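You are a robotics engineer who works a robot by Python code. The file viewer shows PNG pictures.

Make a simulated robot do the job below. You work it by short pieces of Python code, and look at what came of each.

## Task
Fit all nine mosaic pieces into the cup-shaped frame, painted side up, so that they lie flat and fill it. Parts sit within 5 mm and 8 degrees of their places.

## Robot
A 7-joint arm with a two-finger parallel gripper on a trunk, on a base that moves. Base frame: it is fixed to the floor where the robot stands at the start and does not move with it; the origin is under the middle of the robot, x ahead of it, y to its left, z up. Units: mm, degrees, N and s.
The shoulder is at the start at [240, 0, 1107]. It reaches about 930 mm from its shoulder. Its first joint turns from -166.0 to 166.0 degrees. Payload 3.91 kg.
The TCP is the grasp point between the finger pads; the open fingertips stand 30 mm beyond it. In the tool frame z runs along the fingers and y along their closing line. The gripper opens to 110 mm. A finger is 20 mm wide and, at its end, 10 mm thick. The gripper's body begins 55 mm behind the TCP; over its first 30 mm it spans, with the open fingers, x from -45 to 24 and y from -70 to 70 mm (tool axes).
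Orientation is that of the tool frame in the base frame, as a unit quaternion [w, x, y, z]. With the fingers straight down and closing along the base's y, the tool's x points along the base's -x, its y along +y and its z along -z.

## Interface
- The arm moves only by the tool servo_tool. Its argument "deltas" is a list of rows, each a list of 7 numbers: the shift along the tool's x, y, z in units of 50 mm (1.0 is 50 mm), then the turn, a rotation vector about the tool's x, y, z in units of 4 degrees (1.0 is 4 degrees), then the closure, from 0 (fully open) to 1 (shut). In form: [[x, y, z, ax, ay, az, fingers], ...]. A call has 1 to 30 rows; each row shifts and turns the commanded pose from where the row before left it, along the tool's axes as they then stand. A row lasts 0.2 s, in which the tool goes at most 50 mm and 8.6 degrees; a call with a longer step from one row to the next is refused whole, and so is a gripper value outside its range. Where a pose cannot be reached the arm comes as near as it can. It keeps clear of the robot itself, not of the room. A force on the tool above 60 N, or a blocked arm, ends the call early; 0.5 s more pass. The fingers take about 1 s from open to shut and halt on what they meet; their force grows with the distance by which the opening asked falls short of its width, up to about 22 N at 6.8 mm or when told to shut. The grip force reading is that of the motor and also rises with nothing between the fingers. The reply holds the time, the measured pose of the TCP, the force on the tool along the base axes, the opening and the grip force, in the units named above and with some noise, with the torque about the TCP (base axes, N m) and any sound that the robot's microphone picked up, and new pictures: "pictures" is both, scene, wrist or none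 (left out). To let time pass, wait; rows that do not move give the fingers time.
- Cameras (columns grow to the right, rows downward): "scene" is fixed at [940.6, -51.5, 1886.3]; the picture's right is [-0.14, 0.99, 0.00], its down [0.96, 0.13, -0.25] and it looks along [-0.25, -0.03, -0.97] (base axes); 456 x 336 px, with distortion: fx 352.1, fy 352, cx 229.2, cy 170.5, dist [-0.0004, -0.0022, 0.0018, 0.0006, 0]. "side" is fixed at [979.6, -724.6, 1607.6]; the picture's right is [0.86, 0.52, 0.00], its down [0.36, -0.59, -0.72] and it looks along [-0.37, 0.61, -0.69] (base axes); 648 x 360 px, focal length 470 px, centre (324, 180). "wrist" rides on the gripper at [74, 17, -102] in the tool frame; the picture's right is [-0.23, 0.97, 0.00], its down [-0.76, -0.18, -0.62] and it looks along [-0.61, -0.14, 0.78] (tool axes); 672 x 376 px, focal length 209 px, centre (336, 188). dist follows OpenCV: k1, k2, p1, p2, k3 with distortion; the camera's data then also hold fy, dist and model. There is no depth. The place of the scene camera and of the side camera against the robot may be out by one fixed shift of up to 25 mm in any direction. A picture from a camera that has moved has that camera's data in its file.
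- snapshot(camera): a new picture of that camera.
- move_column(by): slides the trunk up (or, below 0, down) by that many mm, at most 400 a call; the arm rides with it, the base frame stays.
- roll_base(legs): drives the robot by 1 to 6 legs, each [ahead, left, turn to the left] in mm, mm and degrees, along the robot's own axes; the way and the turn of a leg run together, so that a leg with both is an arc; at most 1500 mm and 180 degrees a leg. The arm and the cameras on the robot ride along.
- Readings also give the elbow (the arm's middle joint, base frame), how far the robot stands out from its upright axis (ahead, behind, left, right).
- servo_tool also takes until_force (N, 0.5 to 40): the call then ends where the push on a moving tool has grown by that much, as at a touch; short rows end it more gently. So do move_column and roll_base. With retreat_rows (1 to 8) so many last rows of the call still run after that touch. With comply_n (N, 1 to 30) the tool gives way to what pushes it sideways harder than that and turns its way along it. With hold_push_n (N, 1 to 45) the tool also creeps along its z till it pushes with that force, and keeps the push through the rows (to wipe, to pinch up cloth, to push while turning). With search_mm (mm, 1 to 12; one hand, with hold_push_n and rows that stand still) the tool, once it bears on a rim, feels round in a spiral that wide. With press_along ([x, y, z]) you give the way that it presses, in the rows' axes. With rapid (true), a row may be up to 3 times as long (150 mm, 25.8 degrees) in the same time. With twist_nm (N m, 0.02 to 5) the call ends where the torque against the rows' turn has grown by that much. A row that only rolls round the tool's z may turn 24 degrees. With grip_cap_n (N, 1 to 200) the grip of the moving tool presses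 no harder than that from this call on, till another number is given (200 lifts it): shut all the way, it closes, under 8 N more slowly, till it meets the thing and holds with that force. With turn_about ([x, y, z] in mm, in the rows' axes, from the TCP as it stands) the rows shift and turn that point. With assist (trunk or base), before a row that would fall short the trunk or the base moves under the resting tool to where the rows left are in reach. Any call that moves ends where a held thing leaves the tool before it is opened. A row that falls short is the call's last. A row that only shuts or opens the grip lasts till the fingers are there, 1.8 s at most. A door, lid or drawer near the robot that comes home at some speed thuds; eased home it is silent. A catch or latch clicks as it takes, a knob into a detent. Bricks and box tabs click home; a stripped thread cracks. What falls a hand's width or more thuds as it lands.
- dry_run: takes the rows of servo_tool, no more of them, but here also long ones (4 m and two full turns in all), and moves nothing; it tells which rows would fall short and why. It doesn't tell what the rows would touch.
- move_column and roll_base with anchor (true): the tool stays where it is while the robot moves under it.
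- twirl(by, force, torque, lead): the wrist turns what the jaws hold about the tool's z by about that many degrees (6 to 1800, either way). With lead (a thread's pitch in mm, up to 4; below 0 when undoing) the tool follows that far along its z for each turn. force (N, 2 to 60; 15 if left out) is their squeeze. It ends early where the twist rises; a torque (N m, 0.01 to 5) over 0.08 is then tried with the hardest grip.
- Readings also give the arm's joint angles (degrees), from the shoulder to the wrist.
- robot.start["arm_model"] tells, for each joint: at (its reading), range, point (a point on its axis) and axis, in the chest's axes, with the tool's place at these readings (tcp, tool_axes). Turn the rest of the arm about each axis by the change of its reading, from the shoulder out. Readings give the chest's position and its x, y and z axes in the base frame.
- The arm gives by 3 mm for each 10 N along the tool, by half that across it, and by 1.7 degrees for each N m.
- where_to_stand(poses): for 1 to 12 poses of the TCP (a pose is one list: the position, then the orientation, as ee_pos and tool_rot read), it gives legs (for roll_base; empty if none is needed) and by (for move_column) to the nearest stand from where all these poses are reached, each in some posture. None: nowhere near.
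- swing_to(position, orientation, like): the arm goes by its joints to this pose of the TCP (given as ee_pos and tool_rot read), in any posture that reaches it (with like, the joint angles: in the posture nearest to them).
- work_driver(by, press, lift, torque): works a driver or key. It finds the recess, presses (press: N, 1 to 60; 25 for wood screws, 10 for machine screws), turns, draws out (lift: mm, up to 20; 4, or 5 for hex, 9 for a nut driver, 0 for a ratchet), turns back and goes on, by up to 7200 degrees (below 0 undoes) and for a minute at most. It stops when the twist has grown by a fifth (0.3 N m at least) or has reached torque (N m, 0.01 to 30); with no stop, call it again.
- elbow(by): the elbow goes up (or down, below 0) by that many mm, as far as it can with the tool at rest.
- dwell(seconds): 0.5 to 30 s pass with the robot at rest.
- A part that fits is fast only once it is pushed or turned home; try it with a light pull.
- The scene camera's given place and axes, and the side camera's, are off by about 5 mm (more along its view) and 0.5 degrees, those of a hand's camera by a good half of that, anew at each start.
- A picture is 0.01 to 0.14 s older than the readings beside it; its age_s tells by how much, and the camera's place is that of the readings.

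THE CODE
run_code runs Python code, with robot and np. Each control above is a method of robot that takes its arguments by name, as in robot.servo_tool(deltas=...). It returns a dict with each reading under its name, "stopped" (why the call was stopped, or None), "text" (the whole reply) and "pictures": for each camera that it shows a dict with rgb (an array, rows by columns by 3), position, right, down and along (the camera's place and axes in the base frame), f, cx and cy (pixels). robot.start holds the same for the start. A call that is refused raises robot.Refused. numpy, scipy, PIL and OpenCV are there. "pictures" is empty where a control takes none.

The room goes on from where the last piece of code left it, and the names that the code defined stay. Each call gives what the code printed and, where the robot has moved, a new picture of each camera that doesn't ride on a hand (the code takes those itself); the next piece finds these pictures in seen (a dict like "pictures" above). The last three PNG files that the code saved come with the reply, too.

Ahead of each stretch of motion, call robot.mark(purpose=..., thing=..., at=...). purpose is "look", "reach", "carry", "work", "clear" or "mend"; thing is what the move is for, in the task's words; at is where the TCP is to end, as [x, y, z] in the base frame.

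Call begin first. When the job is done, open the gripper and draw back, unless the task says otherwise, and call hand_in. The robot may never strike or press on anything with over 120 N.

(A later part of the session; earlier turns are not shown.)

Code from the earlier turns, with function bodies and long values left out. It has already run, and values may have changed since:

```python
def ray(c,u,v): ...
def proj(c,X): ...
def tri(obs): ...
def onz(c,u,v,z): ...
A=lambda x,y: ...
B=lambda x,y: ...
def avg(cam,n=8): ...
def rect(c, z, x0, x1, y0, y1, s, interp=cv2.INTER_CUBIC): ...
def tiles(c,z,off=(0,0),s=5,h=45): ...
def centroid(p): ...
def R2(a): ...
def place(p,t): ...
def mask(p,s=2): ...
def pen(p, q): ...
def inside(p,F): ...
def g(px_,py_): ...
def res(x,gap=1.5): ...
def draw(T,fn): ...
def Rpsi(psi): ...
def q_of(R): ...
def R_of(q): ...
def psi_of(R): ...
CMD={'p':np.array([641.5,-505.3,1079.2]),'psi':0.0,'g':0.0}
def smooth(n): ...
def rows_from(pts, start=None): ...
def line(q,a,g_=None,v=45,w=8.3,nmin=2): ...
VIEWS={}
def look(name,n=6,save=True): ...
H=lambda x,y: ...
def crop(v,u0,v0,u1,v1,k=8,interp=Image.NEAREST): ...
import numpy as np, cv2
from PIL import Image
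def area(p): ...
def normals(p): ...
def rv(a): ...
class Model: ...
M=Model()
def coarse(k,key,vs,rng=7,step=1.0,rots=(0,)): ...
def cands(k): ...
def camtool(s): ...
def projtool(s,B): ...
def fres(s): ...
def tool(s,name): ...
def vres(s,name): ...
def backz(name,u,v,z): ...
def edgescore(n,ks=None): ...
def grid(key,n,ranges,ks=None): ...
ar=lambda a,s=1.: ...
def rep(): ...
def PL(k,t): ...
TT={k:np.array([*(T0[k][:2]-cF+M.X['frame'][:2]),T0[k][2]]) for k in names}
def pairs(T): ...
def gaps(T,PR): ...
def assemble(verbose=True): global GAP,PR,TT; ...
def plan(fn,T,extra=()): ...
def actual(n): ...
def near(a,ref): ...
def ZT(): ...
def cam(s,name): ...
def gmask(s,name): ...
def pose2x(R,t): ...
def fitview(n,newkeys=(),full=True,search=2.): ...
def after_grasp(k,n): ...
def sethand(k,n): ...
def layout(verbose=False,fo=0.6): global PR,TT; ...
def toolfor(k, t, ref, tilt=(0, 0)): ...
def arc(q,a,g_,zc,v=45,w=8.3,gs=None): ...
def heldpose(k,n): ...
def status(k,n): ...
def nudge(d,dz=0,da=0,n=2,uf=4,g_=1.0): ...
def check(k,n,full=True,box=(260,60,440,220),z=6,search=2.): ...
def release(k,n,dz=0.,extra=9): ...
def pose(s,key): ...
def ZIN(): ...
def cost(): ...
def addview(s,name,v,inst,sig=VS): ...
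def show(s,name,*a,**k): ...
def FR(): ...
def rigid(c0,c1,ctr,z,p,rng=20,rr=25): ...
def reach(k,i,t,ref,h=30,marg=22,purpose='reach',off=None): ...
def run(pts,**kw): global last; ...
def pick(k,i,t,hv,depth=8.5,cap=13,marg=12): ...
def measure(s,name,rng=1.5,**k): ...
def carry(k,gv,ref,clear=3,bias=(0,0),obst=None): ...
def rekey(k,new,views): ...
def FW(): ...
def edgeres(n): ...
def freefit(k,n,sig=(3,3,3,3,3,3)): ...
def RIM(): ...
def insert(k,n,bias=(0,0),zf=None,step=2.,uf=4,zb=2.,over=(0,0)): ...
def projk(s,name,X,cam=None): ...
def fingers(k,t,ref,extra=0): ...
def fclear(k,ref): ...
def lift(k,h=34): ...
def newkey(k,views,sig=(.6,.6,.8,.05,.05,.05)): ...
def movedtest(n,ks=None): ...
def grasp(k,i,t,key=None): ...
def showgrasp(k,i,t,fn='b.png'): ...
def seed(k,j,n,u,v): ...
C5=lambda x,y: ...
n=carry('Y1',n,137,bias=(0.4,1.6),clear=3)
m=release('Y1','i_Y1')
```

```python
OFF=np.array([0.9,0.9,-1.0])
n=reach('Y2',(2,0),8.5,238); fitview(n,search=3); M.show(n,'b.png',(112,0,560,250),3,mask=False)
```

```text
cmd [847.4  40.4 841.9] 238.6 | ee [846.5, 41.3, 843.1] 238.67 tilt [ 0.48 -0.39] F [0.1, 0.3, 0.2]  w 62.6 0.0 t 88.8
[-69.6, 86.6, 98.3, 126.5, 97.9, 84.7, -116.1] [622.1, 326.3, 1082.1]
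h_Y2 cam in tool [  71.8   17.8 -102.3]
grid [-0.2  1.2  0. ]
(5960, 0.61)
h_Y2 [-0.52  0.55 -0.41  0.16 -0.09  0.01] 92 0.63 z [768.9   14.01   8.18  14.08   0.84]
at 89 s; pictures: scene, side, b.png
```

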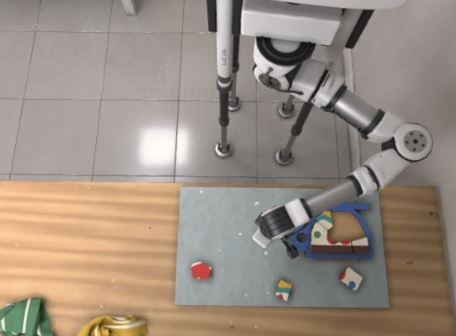

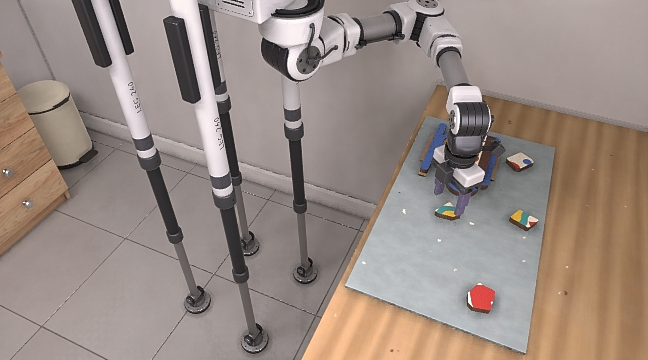

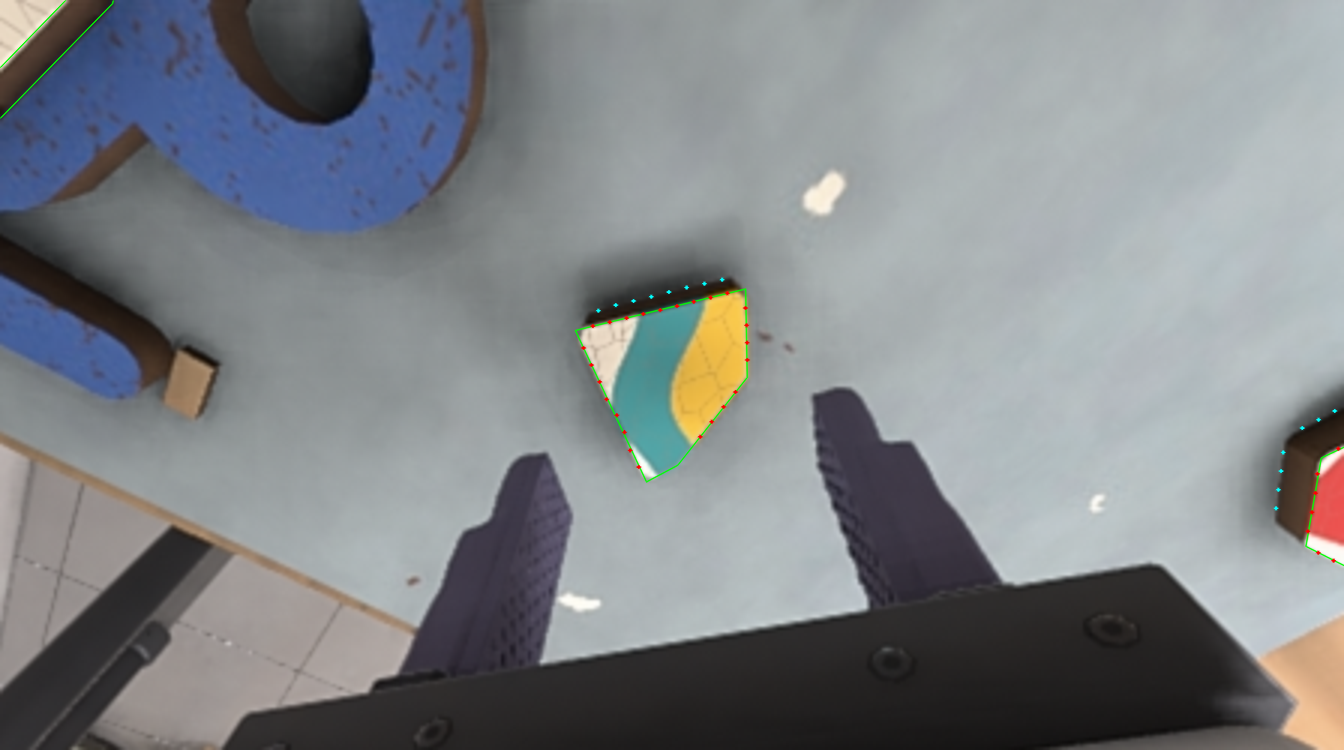

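```python
g_=pick('Y2',(2,0),8.5,'h_Y2',depth=8.6); n=lift('Y2'); OFF=np.array([1.0,0.5,0.3]); n=carry('Y2',n,105,bias=(1.8,-1.2),clear=3.5,obst=RIM())
```

```text
actual [845.8  39.6 842.8] 238.62 [ 0.65 -0.36] off [ 1.64  0.79 -0.95] grasp [846.6  39.5] 238.6 40.1
cmd [848.2  40.2 805.1] 238.6 | ee [848.1, 40.4, 804.1] 238.72 tilt [ 0.38 -0.44] F [-0.1, 0.1, 0.9] [0.11, -0.07, 0.1] w 39.1 13.5 t 91.2
g_Y2 cam in tool [  70.8   16.  -102.5]
grid [1.5 0.8 0.7]
grid rest:Y2:g_Y2 [ 1.5  -0.75  0.  ]
(6028, 0.61)
g_Y2 [ 0.82  0.03  0.58  0.05 -0.09  0.1 ] 68 0.67 z [768.88  14.02   8.2   14.09   0.82]
moved by grasp [ 0.72 -1.11 -0.01 -0.06  0.2  -0.18] in hand [ -8.1   -2.67 121.18 -22.13  -0.6    0.35] depth 7.87
actual [846.77  38.2  805.01] 238.81 [ 0.51 -0.42] off [1.46 2.04 0.07]
true depth 9.59
cmd [848.2  40.2 839.1] 238.6 | ee [846.5, 41.6, 839.0] 238.72 tilt [ 0.48 -0.39] F [1.0, 0.2, 0.3]  w 39.0 12.5 t 92.4
l_Y2 cam in tool [  70.7   16.1 -102.8]
grid [ 1.5  0.8 -1.4]
l_Y2 [ 1.11  0.18 -1.08  0.02 -0.15 -0.03] 92 0.87 z [768.88  14.02   8.2   14.09   0.82]
hand drift [ 0.09 -0.14  0.05 -0.08 -0.04  0.13]
piece gaps min/med [1.02 1.4 ] frame [0.37 0.67]
   ('Y2', 0, 'U', 0) [1.37 1.34]
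   ('Y2', 1, 'Y3', 1) [1.34 1.42]
   ('Y2', 2, 'F', 6) [0.62 0.66]
   ('Y2', 3, 'F', 5) [0.67 0.69]
   ('Y2', 4, 'F', 4) [1.   0.68]
cmd [767.2 304.3 823. ] 104.9 | ee [766.6, 304.6, 820.5] 104.95 tilt [ 0.13 -0.39] F [-0.7, -0.5, 0.2]  w 39.0 12.8 t 96.7
[-102.2, 93.2, 105.0, 116.9, 93.7, 74.9, 60.5] [421.6, 359.8, 1118.7]
p_Y2 cam in tool [  75.    18.  -102.6]
grid [-0.6  0.1  0. ]
(6360, 0.62)
p_Y2 [-0.09  0.19  0.38 -0.06  0.13  0.06] 240 0.73 z [768.88  14.     8.17  14.07   0.84]
held [770.66 296.19 226.1  799.38  -0.23  -0.67] above seat 7.48 err [ 1.44 -1.77 -0.08] hand drift [-0.03 -0.01  0.12  0.02  0.03 -0.39]
   ('Y2', 0, 'U', 0) [0.68 0.72] 
   ('Y2', 1, 'Y3', 1) [-0.79 -0.68] 
   ('Y2', 2, 'F', 6) [1.88 1.96] *
   ('Y2', 3, 'F', 5) [2.92 2.99] *
   ('Y2', 4, 'F', 4) [3.31 3.15] *
actual [765.94 303.53 821.43] 104.8 [ 0.12 -0.41] off [1.3  0.75 1.57]
at 97 s; pictures: scene, side, a.png
```

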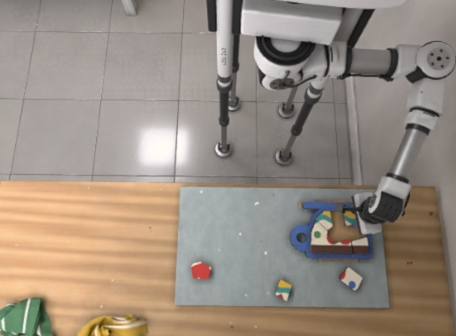

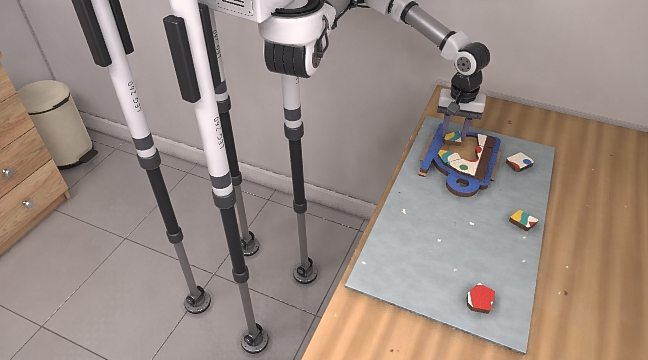

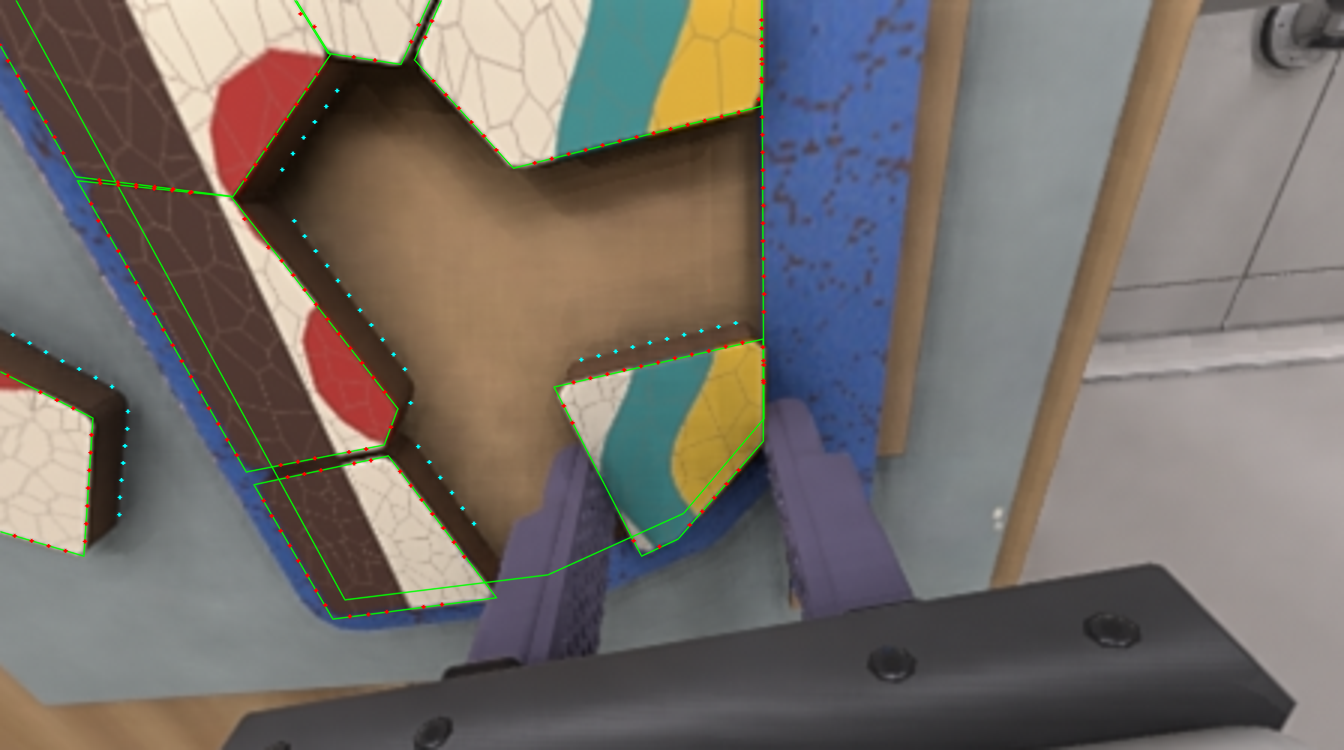

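```python
r=insert('Y2','p_Y2',bias=(1.4,-1.7),step=2.0,zf=RIM()+1.1,uf=3,over=(-0.25,0.25),zb=1.5); x=check('Y2','i_Y2',box=(230,40,470,230),z=5); movedtest('i_Y2')
```

```text
shift [-1.45  1.76] 0.08 -5.61
cmd [765.5 306.3 817.4] 105.0 | ee [765.1, 305.4, 815.5] 104.95 tilt [ 0.13 -0.39] F [0.9, 0.7, -1.1] [-0.01, -0.36, -0.62] w 39.0 13.2 t 98.5
i_Y2 cam in tool [  72.4   18.4 -103. ]
grid [ 0.8 -0.6 -0.7]
(6609, 0.62)
i_Y2 [ 0.72 -0.48 -0.21 -0.09  0.08 -0.08] 249 0.72 z [768.85  13.98   8.15  14.05   0.85]
held [768.93 298.79 226.24 794.35   0.2   -0.76] above seat 2.51 err [-0.3   0.82  0.07] hand drift [-0.09  0.01  0.21  0.11 -0.15 -0.73]
   ('Y2', 0, 'U', 0) [1.36 1.32] 
   ('Y2', 1, 'Y3', 1) [2.12 2.12] 
   ('Y2', 2, 'F', 6) [0.56 0.61] *
   ('Y2', 3, 'F', 5) [0.18 0.2 ] *
   ('Y2', 4, 'F', 4) [0.27 0.27] *
actual [764.2  306.16 816.31] 104.86 [ 0.13 -0.36] off [1.34 0.12 1.08]
moved? {'B3': [0.05, -0.01, -0.11], 'B2': [-0.0, 0.0, 0.16], 'B1': [-0.01, 0.03, -0.01], 'Y1': [0.01, -0.01, -0.01]}
at 99 s; pictures: scene, side, a.png
```

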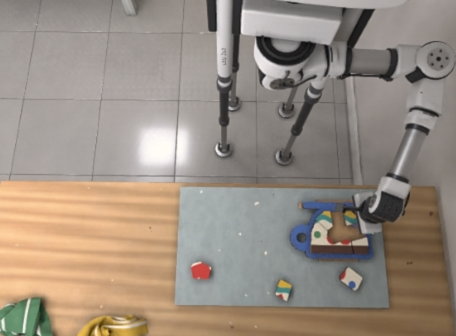

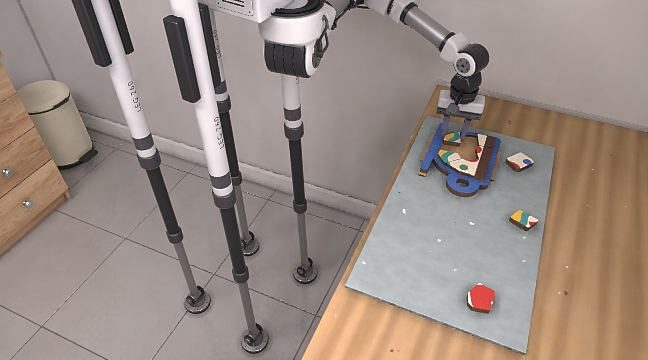

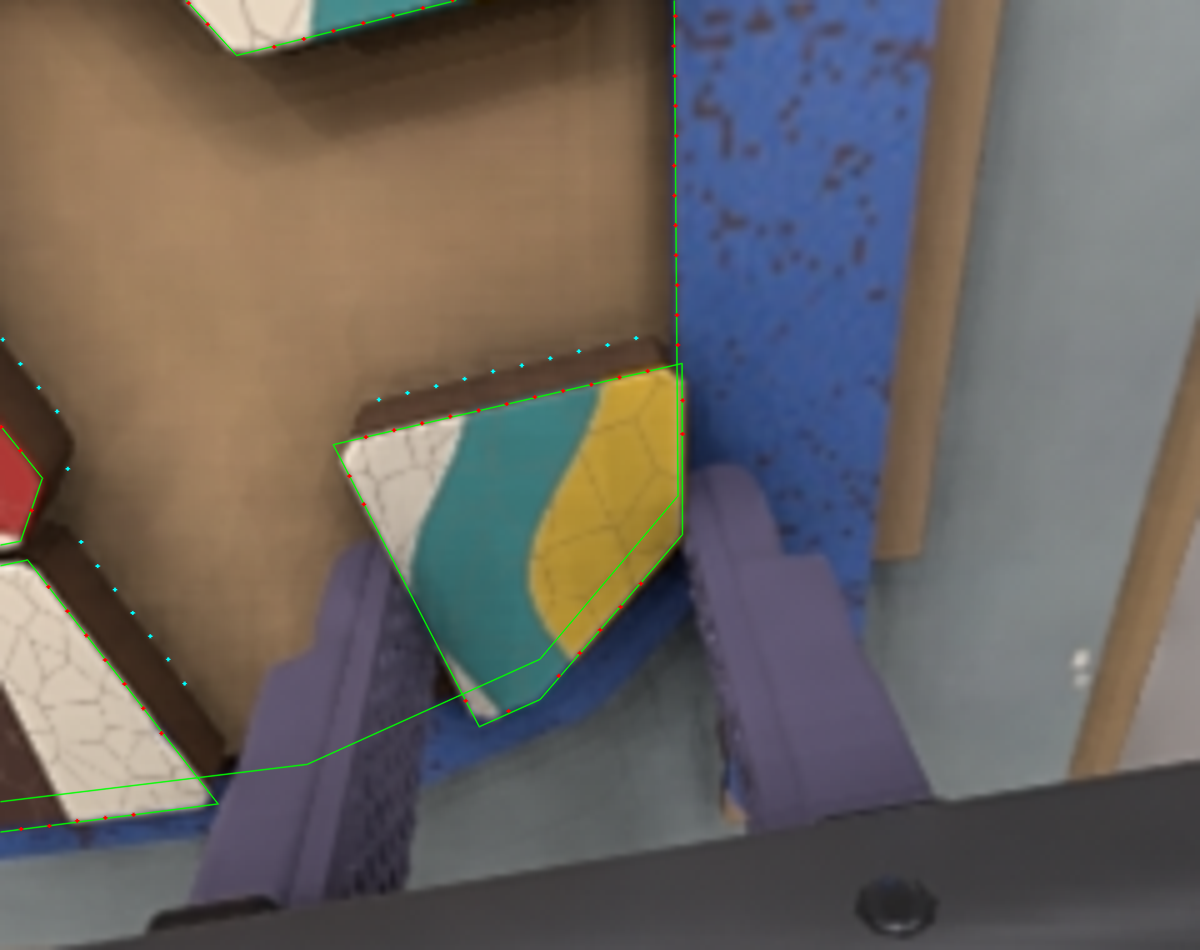

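```python
m=release('Y2','i_Y2',dz=-0.7); movedtest(m); freefit('Y2',m); layout('U'); showgrasp('U',5,11.5)
```

```text
cmd [765.5 306.3 816.7] 105.0 | ee [765.0, 305.4, 815.6] 104.95 tilt [ 0.13 -0.39] F [-0.6, 0.8, 0.2]  w 48.0 0.1 t 99.4
r_Y2 cam in tool [  72.4   18.3 -103. ]
grid [ 0.8 -0.6 -0.7]
grid in:Y2 [0.75 0.   0.  ]
(6861, 0.62)
r_Y2 [ 0.61 -0.4  -0.32 -0.11  0.06 -0.08] 252 0.75 z [768.88  13.96   8.12  14.03   0.88]
moved on release [0.44 0.13 0.24 0.11 0.08 0.02] err [0.14 0.95 0.31]
piece gaps min/med [0.99 1.58] frame [0.44 0.53]
   ('Y2', 0, 'U', 0) [1.12 1.01]
   ('Y2', 1, 'Y3', 1) [1.78 1.7 ]
   ('Y2', 2, 'F', 6) [1.14 1.13]
   ('Y2', 3, 'F', 5) [0.55 0.46]
   ('Y2', 4, 'F', 4) [0.35 0.32]
moved? {'B3': [-0.0, -0.03, -0.02], 'B2': [-0.01, -0.0, 0.09], 'B1': [-0.01, 0.01, -0.0], 'Y1': [-0.0, 0.0, -0.02], 'Y2': [0.0, 0.0, -0.0]}
Y2 r_Y2 top above rim 9.7 d [ 0.06 -0.14 -0.22  0.65  0.91 -0.3 ] sd [0.05 0.09 0.16 0.19 0.34 0.54]
piece gaps min/med [0.99 1.58] frame [0.44 0.53]
   ('Y2', 0, 'U', 0) [1.12 1.01]
   ('B1', 3, 'U', 4) [2.42 2.79]
   ('R', 1, 'U', 5) [1.06 1.37]
   ('B3', 3, 'U', 3) [1.11 0.99]
   ('U', 1, 'F', 4) [0.44 0.5 ]
   ('U', 2, 'F', 3) [0.48 0.64]
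U psi pick 144.2 place 17.4 w 58.5 clear {'B3': 5.2, 'B2': 35.7, 'G': 44.8, 'B1': 2.0, 'Y1': 32.3, 'Y2': 17.4}
at 99 s; pictures: scene, side, a.png, b.png
```

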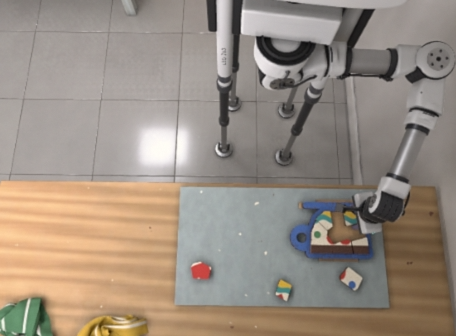

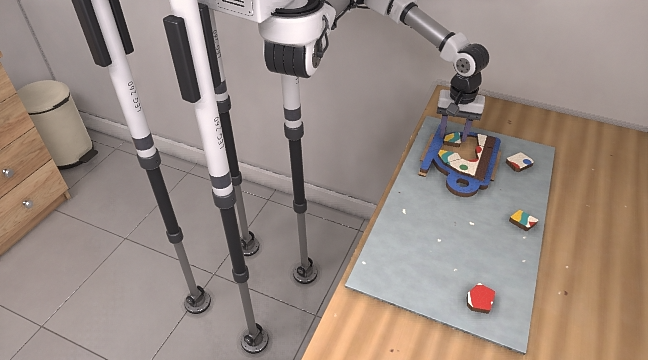

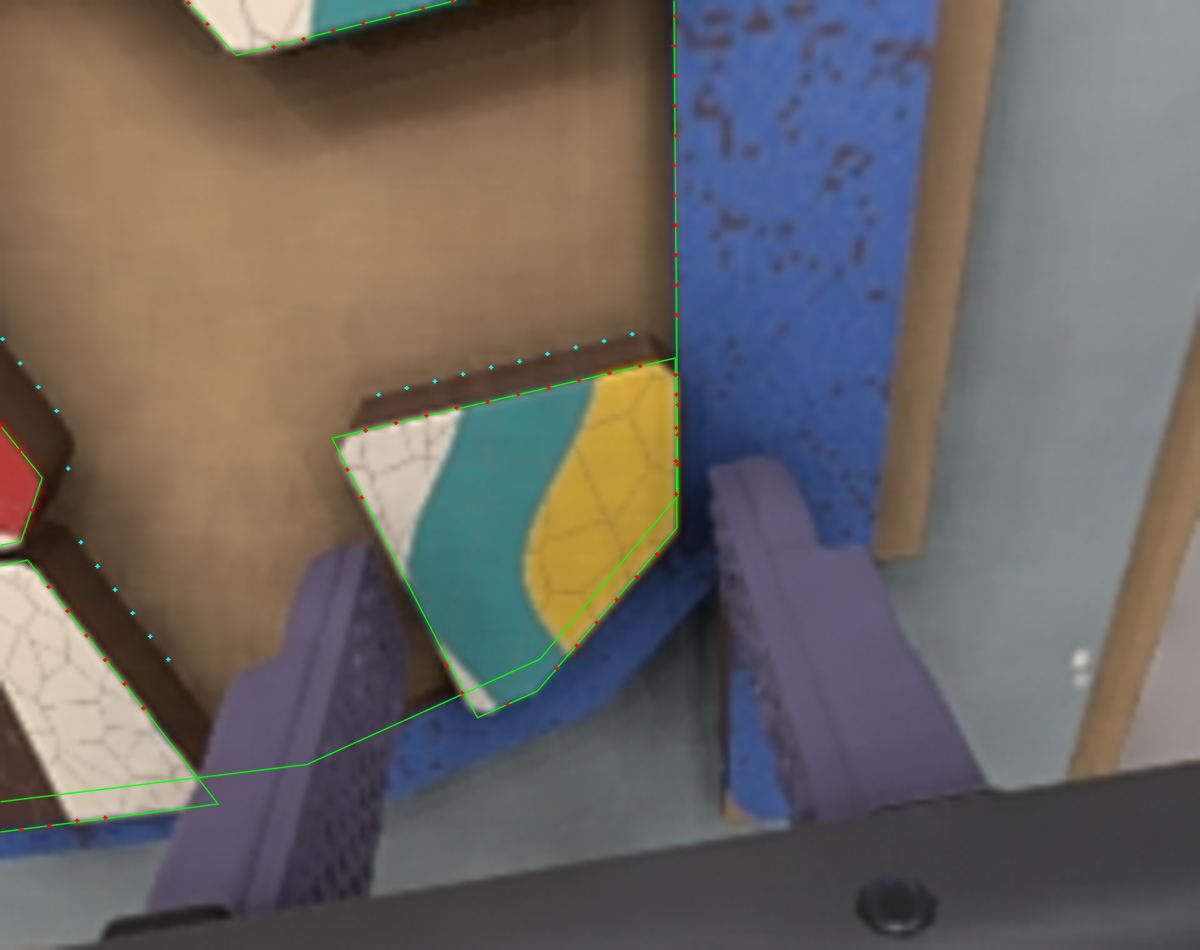

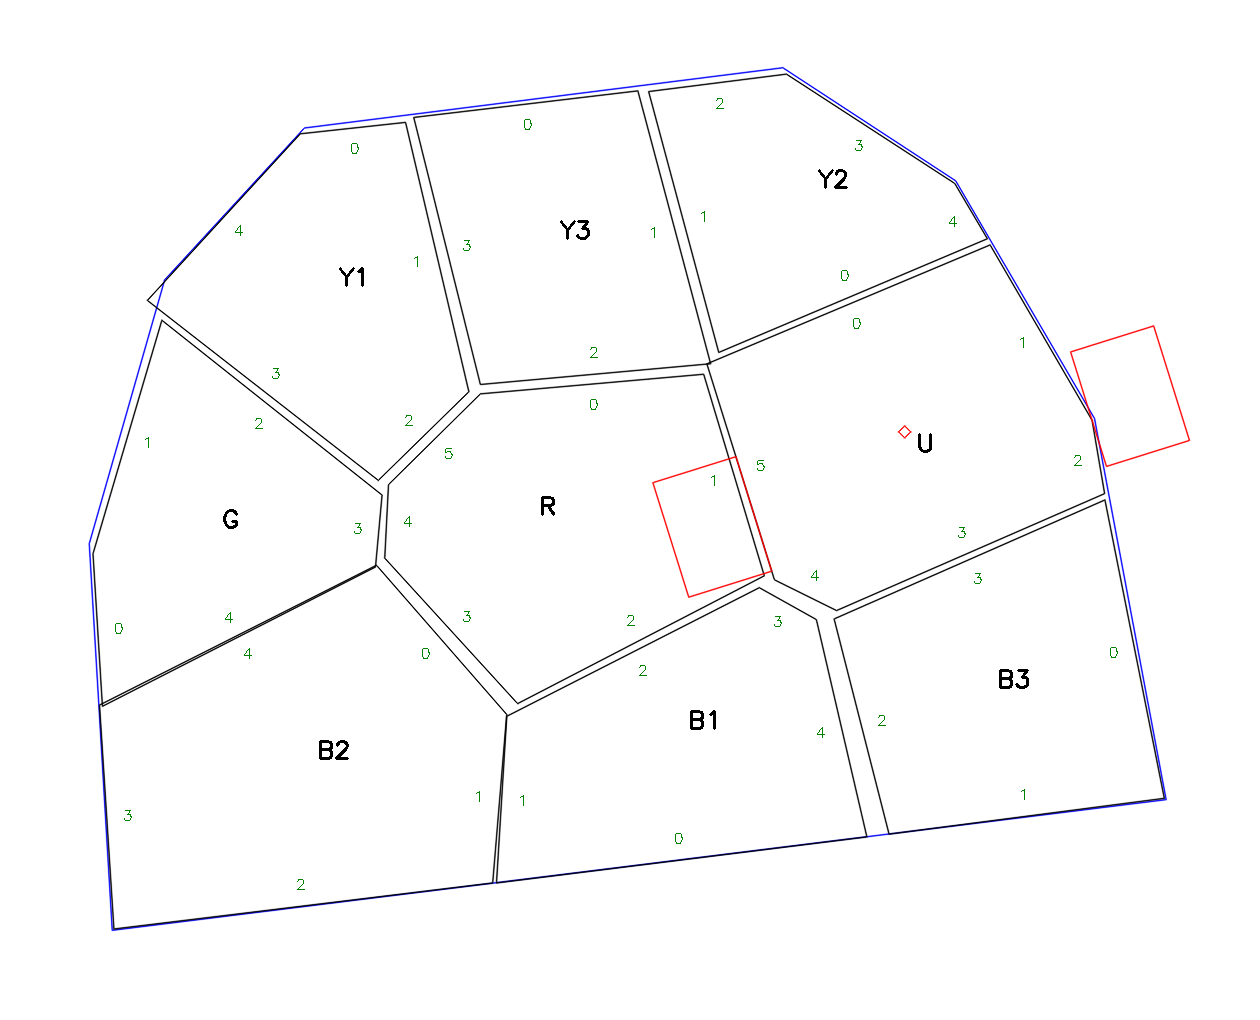

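```python
OFF=np.array([0.9,0.5,-0.5])
n=reach('U',5,14,144,marg=20); fitview(n,search=3)
c,a,w=grasp('U',5,14); Fg=[np.c_[np.array([[-10,sg*w/2],[10,sg*w/2],[10,sg*(w/2+20)],[-10,sg*(w/2+20)]])@R2(a).T+c,np.full(4,774.5)] for sg in(1,-1)]
M.show(n,'b.png',(112,0,560,250),3,mask=False,extra=Fg)
```

```text
cmd [951.  310.8 842.3] 144.2 | ee [950.9, 310.3, 840.8] 144.36 tilt [-0.03 -0.47] F [0.7, 0.2, 0.7]  w 79.2 0.1 t 101.6
[-74.2, 91.8, 100.6, 84.5, 86.6, 79.6, 26.0] [597.7, 337.6, 1110.6]
h_U cam in tool [  73.7   19.  -103.5]
grid [-0.2  1.2  0. ]
(6987, 0.64)
h_U [ 0.49  0.58 -0.08  0.16  0.13  0.01] 126 0.84 z [768.86  13.96   8.11  14.02   0.99]
at 102 s; pictures: scene, side, b.png
```

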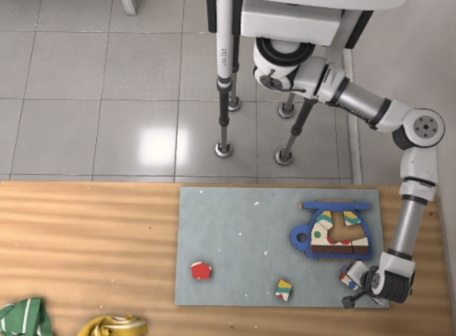

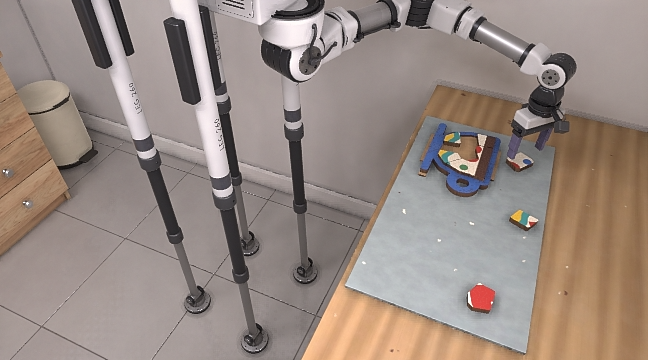

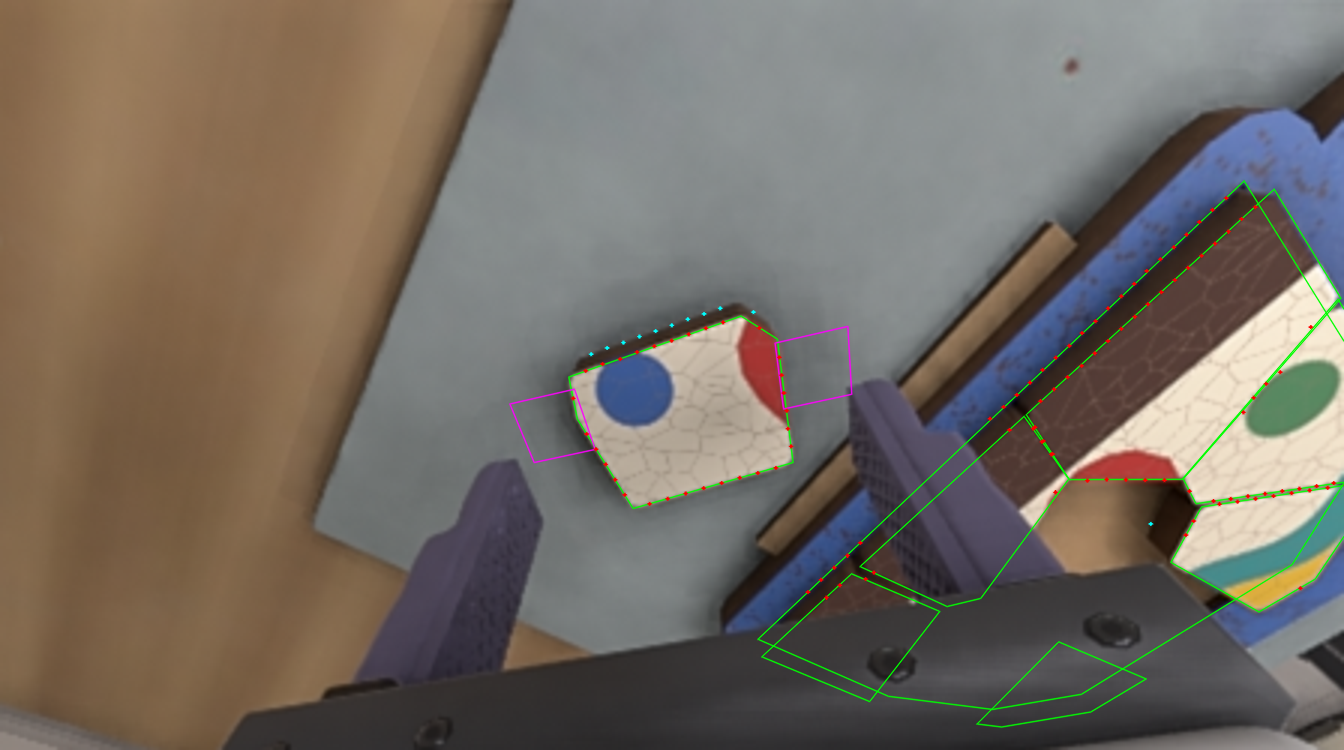

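```python
g_=pick('U',5,14,'h_U',depth=8.0); n=lift('U'); OFF=np.array([1.2,0.7,0.6]); n=carry('U',n,197,bias=(0.35,-0.95),clear=4.5)
```

```text
actual [950.1 310.  842.5] 144.14 [-0.08 -0.31] off [ 0.89  0.89 -0.13] grasp [950.2 310.3] 144.1 58.5
cmd [951.1 311.2 806.6] 144.2 | ee [951.1, 310.8, 805.7] 144.25 tilt [ 0.62 -0.32] F [-0.4, 0.2, -0.7] [-0.1, 0.06, -0.06] w 57.4 12.8 t 103.9
g_U cam in tool [  73.3   18.4 -103. ]
grid [ 0.8 -0.6  0. ]
grid rest:U:g_U [ 0.   -0.75 -2.  ]
(7116, 0.64)
g_U [ 0.31 -0.83 -0.46  0.09  0.04 -0.02] 129 0.7 z [768.86  13.96   8.11  14.01   1.03]
moved by grasp [-0.7  -0.79 -0.43 -0.06  0.03  0.03] in hand [   3.06    1.12 -144.47  -23.51    0.01   -0.62] depth 6.49
actual [949.95 309.42 806.3 ] 144.04 [ 0.48 -0.33] off [1.1  1.74 0.32]
true depth 8.45
cmd [951.1 311.2 840.6] 144.2 | ee [949.9, 311.5, 839.5] 144.25 tilt [ 0.58 -0.43] F [-0.9, 0.0, -0.8]  w 57.4 12.5 t 105.1
l_U cam in tool [  74.5   17.6 -102.9]
grid [ 0.1  0.8 -0.7]
l_U [-0.35  0.23 -1.47  0.14  0.1   0.02] 129 0.78 z [768.86  13.96   8.11  14.01   1.03]
hand drift [ 0.06  0.06 -0.02 -0.11  0.3  -0.12]
piece gaps min/med [0.99 1.57] frame [0.44 0.53]
   ('Y2', 0, 'U', 0) [1.12 1.01]
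   ('B1', 3, 'U', 4) [2.33 2.88]
   ('R', 1, 'U', 5) [1.07 1.38]
   ('B3', 3, 'U', 3) [1.1  0.99]
   ('U', 1, 'F', 4) [0.44 0.51]
   ('U', 2, 'F', 3) [0.49 0.64]
cmd [811.7 318.  834.6] 197.8 | ee [811.2, 318.3, 833.0] 197.83 tilt [ 0.38 -0.17] F [-1.4, 0.5, -0.8]  w 57.4 12.4 t 107.5
[-95.9, 94.0, 103.3, 109.1, 90.4, 75.7, -30.5] [461.7, 361.1, 1123.2]
p_U cam in tool [  73.3   16.4 -101.6]
grid [ 0.1 -1.3  0. ]
(7455, 0.65)
p_U [-0.31 -1.53  0.72  0.09 -0.21 -0.1 ] 210 0.9 z [768.91  13.96   8.1   14.     1.03]
held [808.06 315.61  53.   809.41  -0.27   0.22] above seat 17.42 err [ 0.58 -0.55 -0.21] hand drift [ 0.07  0.08 -0.06 -0.06 -0.05 -0.25]
   ('Y2', 0, 'U', 0) [1.44 1.18] *
   ('B1', 3, 'U', 4) [1.37 2.54] *
   ('R', 1, 'U', 5) [0.34 0.53] 
   ('B3', 3, 'U', 3) [0.94 0.67] *
   ('U', 1, 'F', 4) [1.25 1.42] *
   ('U', 2, 'F', 3) [1.3  1.49] *
actual [810.44 317.72 833.  ] 197.53 [ 0.62 -0.05] off [1.22 0.27 1.63]
at 107 s; pictures: scene, side, a.png
```

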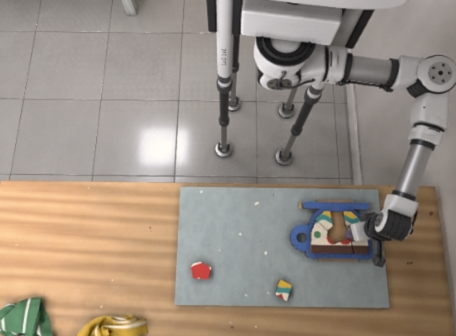

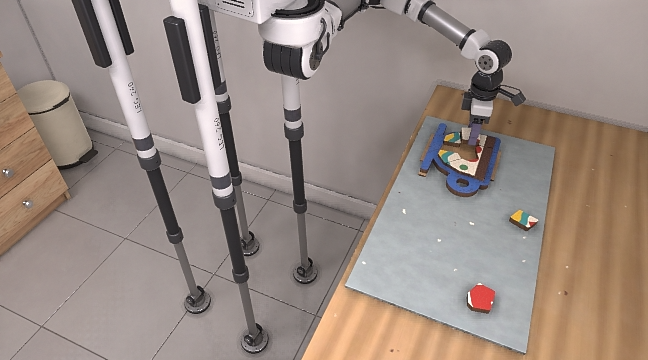

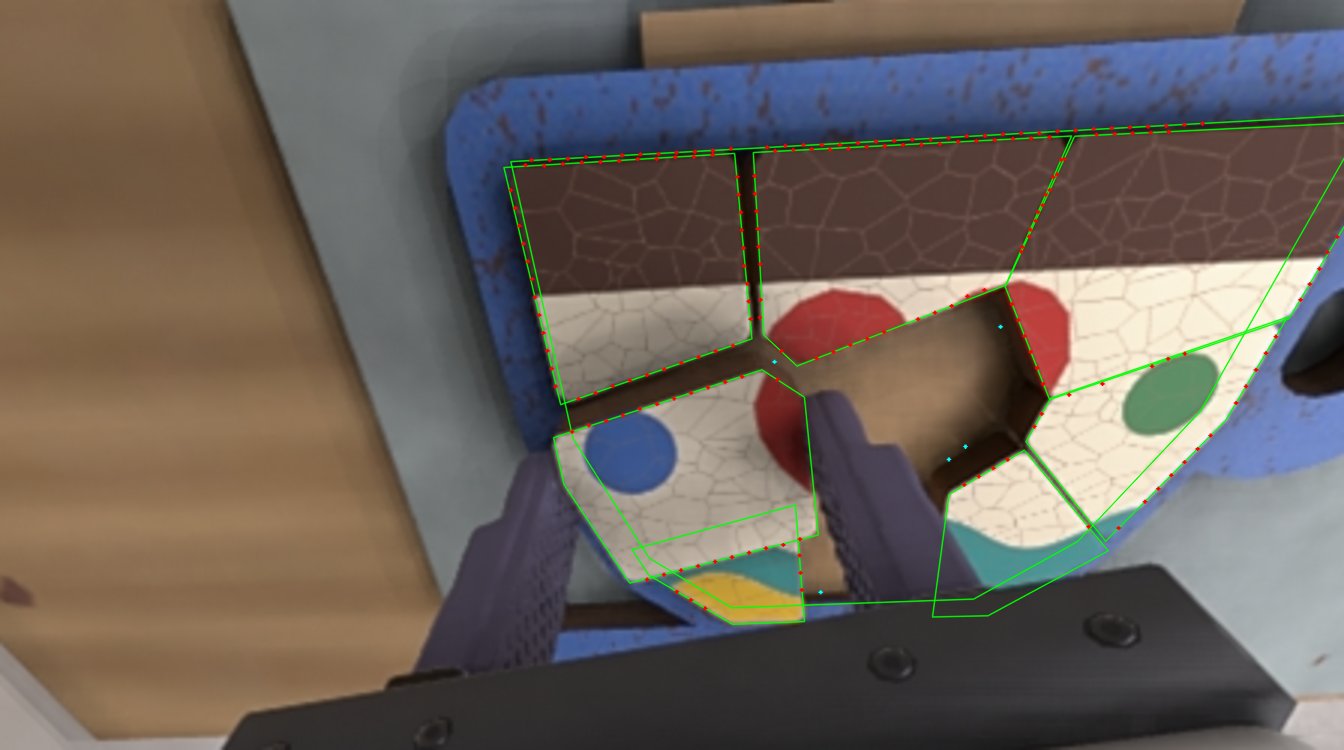

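```python
def insert2(k,n,bias=(0,0),zf=None,uf=3,over=(0,0),entry=6,zb=1.5):
    x=heldpose(k,n); da=(TT[k][2]-x[2]+180)%360-180; p,ps,tl=actual(n)
    d=TT[k][:2]-(p[:2]+R2(da)@(x[:2]-p[:2])); zf=RIM()+1.0 if zf is None else zf
    dz=max(ZIN()-x[3],zf+FR()-p[2]); b=np.array(bias,float); o=np.array(over,float); a=CMD['psi']+da; p0=CMD['p'].copy()
    z1=dz+(zb if b.any() else 0); entry=min(entry,-z1); zs=list(-np.linspace(0,entry,int(np.ceil(entry/1.2))+1)[1:])
    if -z1>entry+.01: zs+=list(np.linspace(-entry,z1,int(np.ceil((-z1-entry)/2.4))+1)[1:])
    pts=[(p0+np.r_[d+b,z],a,1.0) for z in zs]
    if b.any(): pts+=[(p0+np.r_[d+b*f+o*(1-f),dz+zb*f],a,1.0) for f in(.4,0)]
    pts+=[pts[-1]]*3
    print('shift',np.round(d+b,2),np.round(d+o,2),round(da,2),round(dz,2))
    return run(pts,until_force=uf)
movedtest('p_U')
r=insert2('U','p_U',bias=(0.3,-0.8)); x=check('U','i_U',box=(230,40,470,230),z=5); movedtest('i_U')
```

```text
moved? {'B3': [0.0, -0.08, -0.22], 'B2': [0.01, 0.04, -0.05], 'G': [-0.4, -0.06, -0.13], 'B1': [-0.0, 0.06, -0.07]}
shift [-0.29 -0.24] [-0.59  0.56] 0.21 -17.15
cmd [811.1 318.5 817.5] 198.0 | ee [809.8, 318.9, 815.1] 197.72 tilt [ 0.28 -0.3 ] F [-0.1, -0.6, -0.3] [0.3, -0.07, -0.58] w 57.4 12.9 t 110.6
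i_U cam in tool [  72.4   18.8 -103.8]
grid [ 0.1  0.8 -1.4]
(7673, 0.66)
i_U [-0.03  0.66 -0.22  0.15 -0.21 -0.02] 218 1.01 z [768.92  13.96   8.1   14.     1.03]
held [806.9  315.89  53.06 792.67  -0.19   0.32] above seat 0.66 err [-0.58 -0.27 -0.16] hand drift [ 0.08  0.02 -0.09 -0.04 -0.17 -0.26]
   ('Y2', 0, 'U', 0) [0.44 0.23] *
   ('B1', 3, 'U', 4) [2.55 3.9 ] *
   ('R', 1, 'U', 5) [1.01 1.23] 
   ('B3', 3, 'U', 3) [1.92 1.65] *
   ('U', 1, 'F', 4) [0.33 0.48] *
   ('U', 2, 'F', 3) [0.7  0.88] *
actual [809.32 317.95 816.24] 197.62 [ 0.56 -0.07] off [1.75 0.59 1.24]
moved? {'B3': [-0.02, -0.02, -0.18], 'B2': [0.0, 0.01, 0.01], 'G': [-0.25, -0.03, -0.07], 'B1': [-0.01, 0.03, -0.05]}
at 111 s; pictures: scene, side, a.png
```

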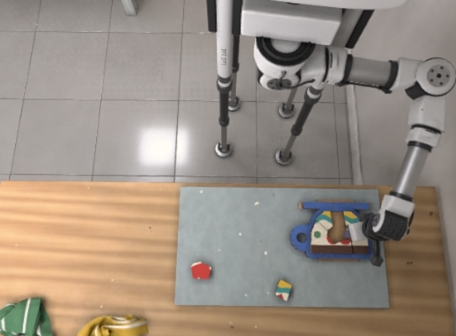

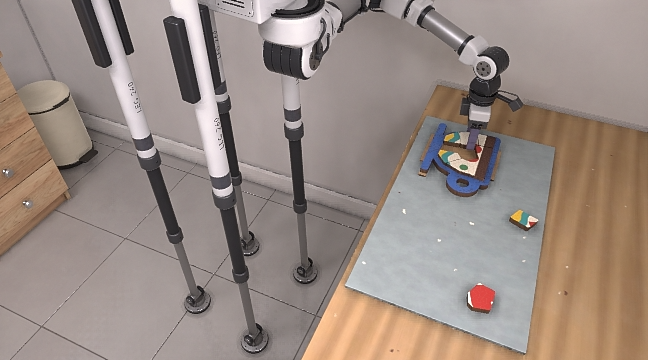

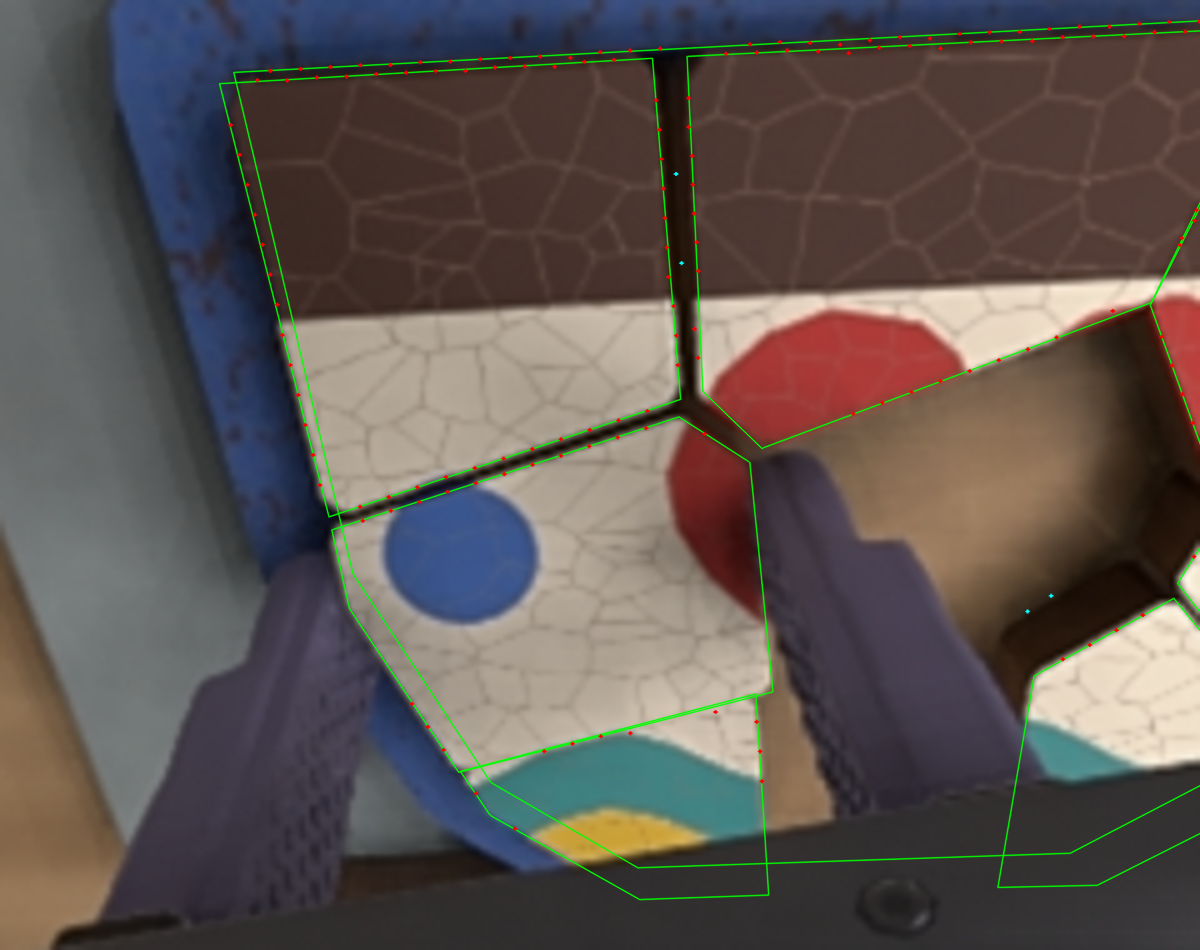

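```python
m=release('U','i_U'); movedtest(m); layout(True); showgrasp('Y3',(0,2),0); crop(VIEWS[m],320,130,460,230,8,Image.BICUBIC).save('c.png')
```

```text
cmd [811.1 318.5 817.5] 198.0 | ee [809.8, 318.9, 815.1] 197.72 tilt [ 0.28 -0.3 ] F [0.6, 0.2, -0.3] [-0.02, 0.2, 0.0] w 66.6 0.0 t 111.4
r_U cam in tool [  72.4   18.8 -103.8]
grid [ 0.1  0.8 -0.7]
grid in:U [-0.75  0.    2.  ]
(7893, 0.66)
r_U [-0.05  0.55 -0.09  0.19 -0.21  0.  ] 220 0.83 z [768.92  13.96   8.1   14.     1.03]
moved on release [-0.41  0.09  0.49  0.01  0.01  0.  ] err [-0.99 -0.18  0.33]
piece gaps min/med [1.05 1.58] frame [0.55 0.65]
   ('Y2', 0, 'U', 0) [-0.14 -0.04]
   ('B1', 3, 'U', 4) [2.85 4.24]
   ('R', 1, 'U', 5) [1.06 1.51]
   ('B3', 3, 'U', 3) [2.09 2.22]
   ('U', 1, 'F', 4) [0.13 0.05]
   ('U', 2, 'F', 3) [0.45 0.54]
moved? {'B3': [0.02, 0.02, -0.19], 'B2': [-0.01, -0.02, -0.12], 'G': [-0.16, 0.02, -0.02], 'B1': [-0.02, 0.01, -0.01], 'Y2': [0.06, -0.09, 0.44], 'U': [0.0, 0.0, -0.0]}
piece gaps min/med [1.05 1.58] frame [0.55 0.65]
   ('G', 0, 'F', 1) [0.54 0.51]
   ('G', 1, 'F', 0) [1.04 1.4 ]
   ('G', 2, 'Y1', 3) [1.12 1.48]
   ('G', 3, 'R', 4) [1.05 1.41]
   ('G', 4, 'B2', 4) [-0.28 -0.47]
   ('Y1', 0, 'F', 6) [0.93 1.15]
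   ('Y1', 1, 'Y3', 3) [1.58 2.06]
   ('Y1', 2, 'R', 5) [1.59 1.68]
   ('Y1', 4, 'F', 7) [0.22 0.17]
   ('Y2', 0, 'U', 0) [-0.14 -0.04]
   ('Y2', 1, 'Y3', 1) [1.78 1.68]
   ('Y2', 2, 'F', 6) [1.16 1.13]
   ('Y2', 3, 'F', 5) [0.58 0.52]
   ('Y2', 4, 'F', 4) [0.37 0.36]
   ('B1', 0, 'F', 2) [0.02 0.17]
   ('B1', 1, 'B2', 1) [0.59 0.13]
   ('B1', 2, 'R', 2) [1.07 1.39]
   ('B1', 3, 'U', 4) [2.85 4.24]
   ('B1', 4, 'B3', 2) [2.95 3.52]
   ('R', 0, 'Y3', 2) [1.54 1.62]
   ('R', 1, 'U', 5) [1.06 1.51]
   ('R', 3, 'B2', 0) [2.54 1.91]
   ('B2', 2, 'F', 2) [0.27 0.56]
   ('B2', 3, 'F', 1) [0.23 0.08]
   ('Y3', 0, 'F', 6) [0.55 0.75]
   ('B3', 0, 'F', 3) [0.72 0.5 ]
   ('B3', 1, 'F', 2) [0.2  0.04]
   ('B3', 3, 'U', 3) [2.09 2.22]
   ('U', 1, 'F', 4) [0.13 0.05]
   ('U', 2, 'F', 3) [0.45 0.54]
Y3 psi pick 68.6 place 95.9 w 46.2 clear {'B3': 37.4, 'B2': 29.1, 'G': 24.1, 'B1': 28.1, 'Y1': 7.9, 'Y2': 7.0, 'U': 11.8}
at 111 s; pictures: scene, side, a.png, b.png, c.png
```

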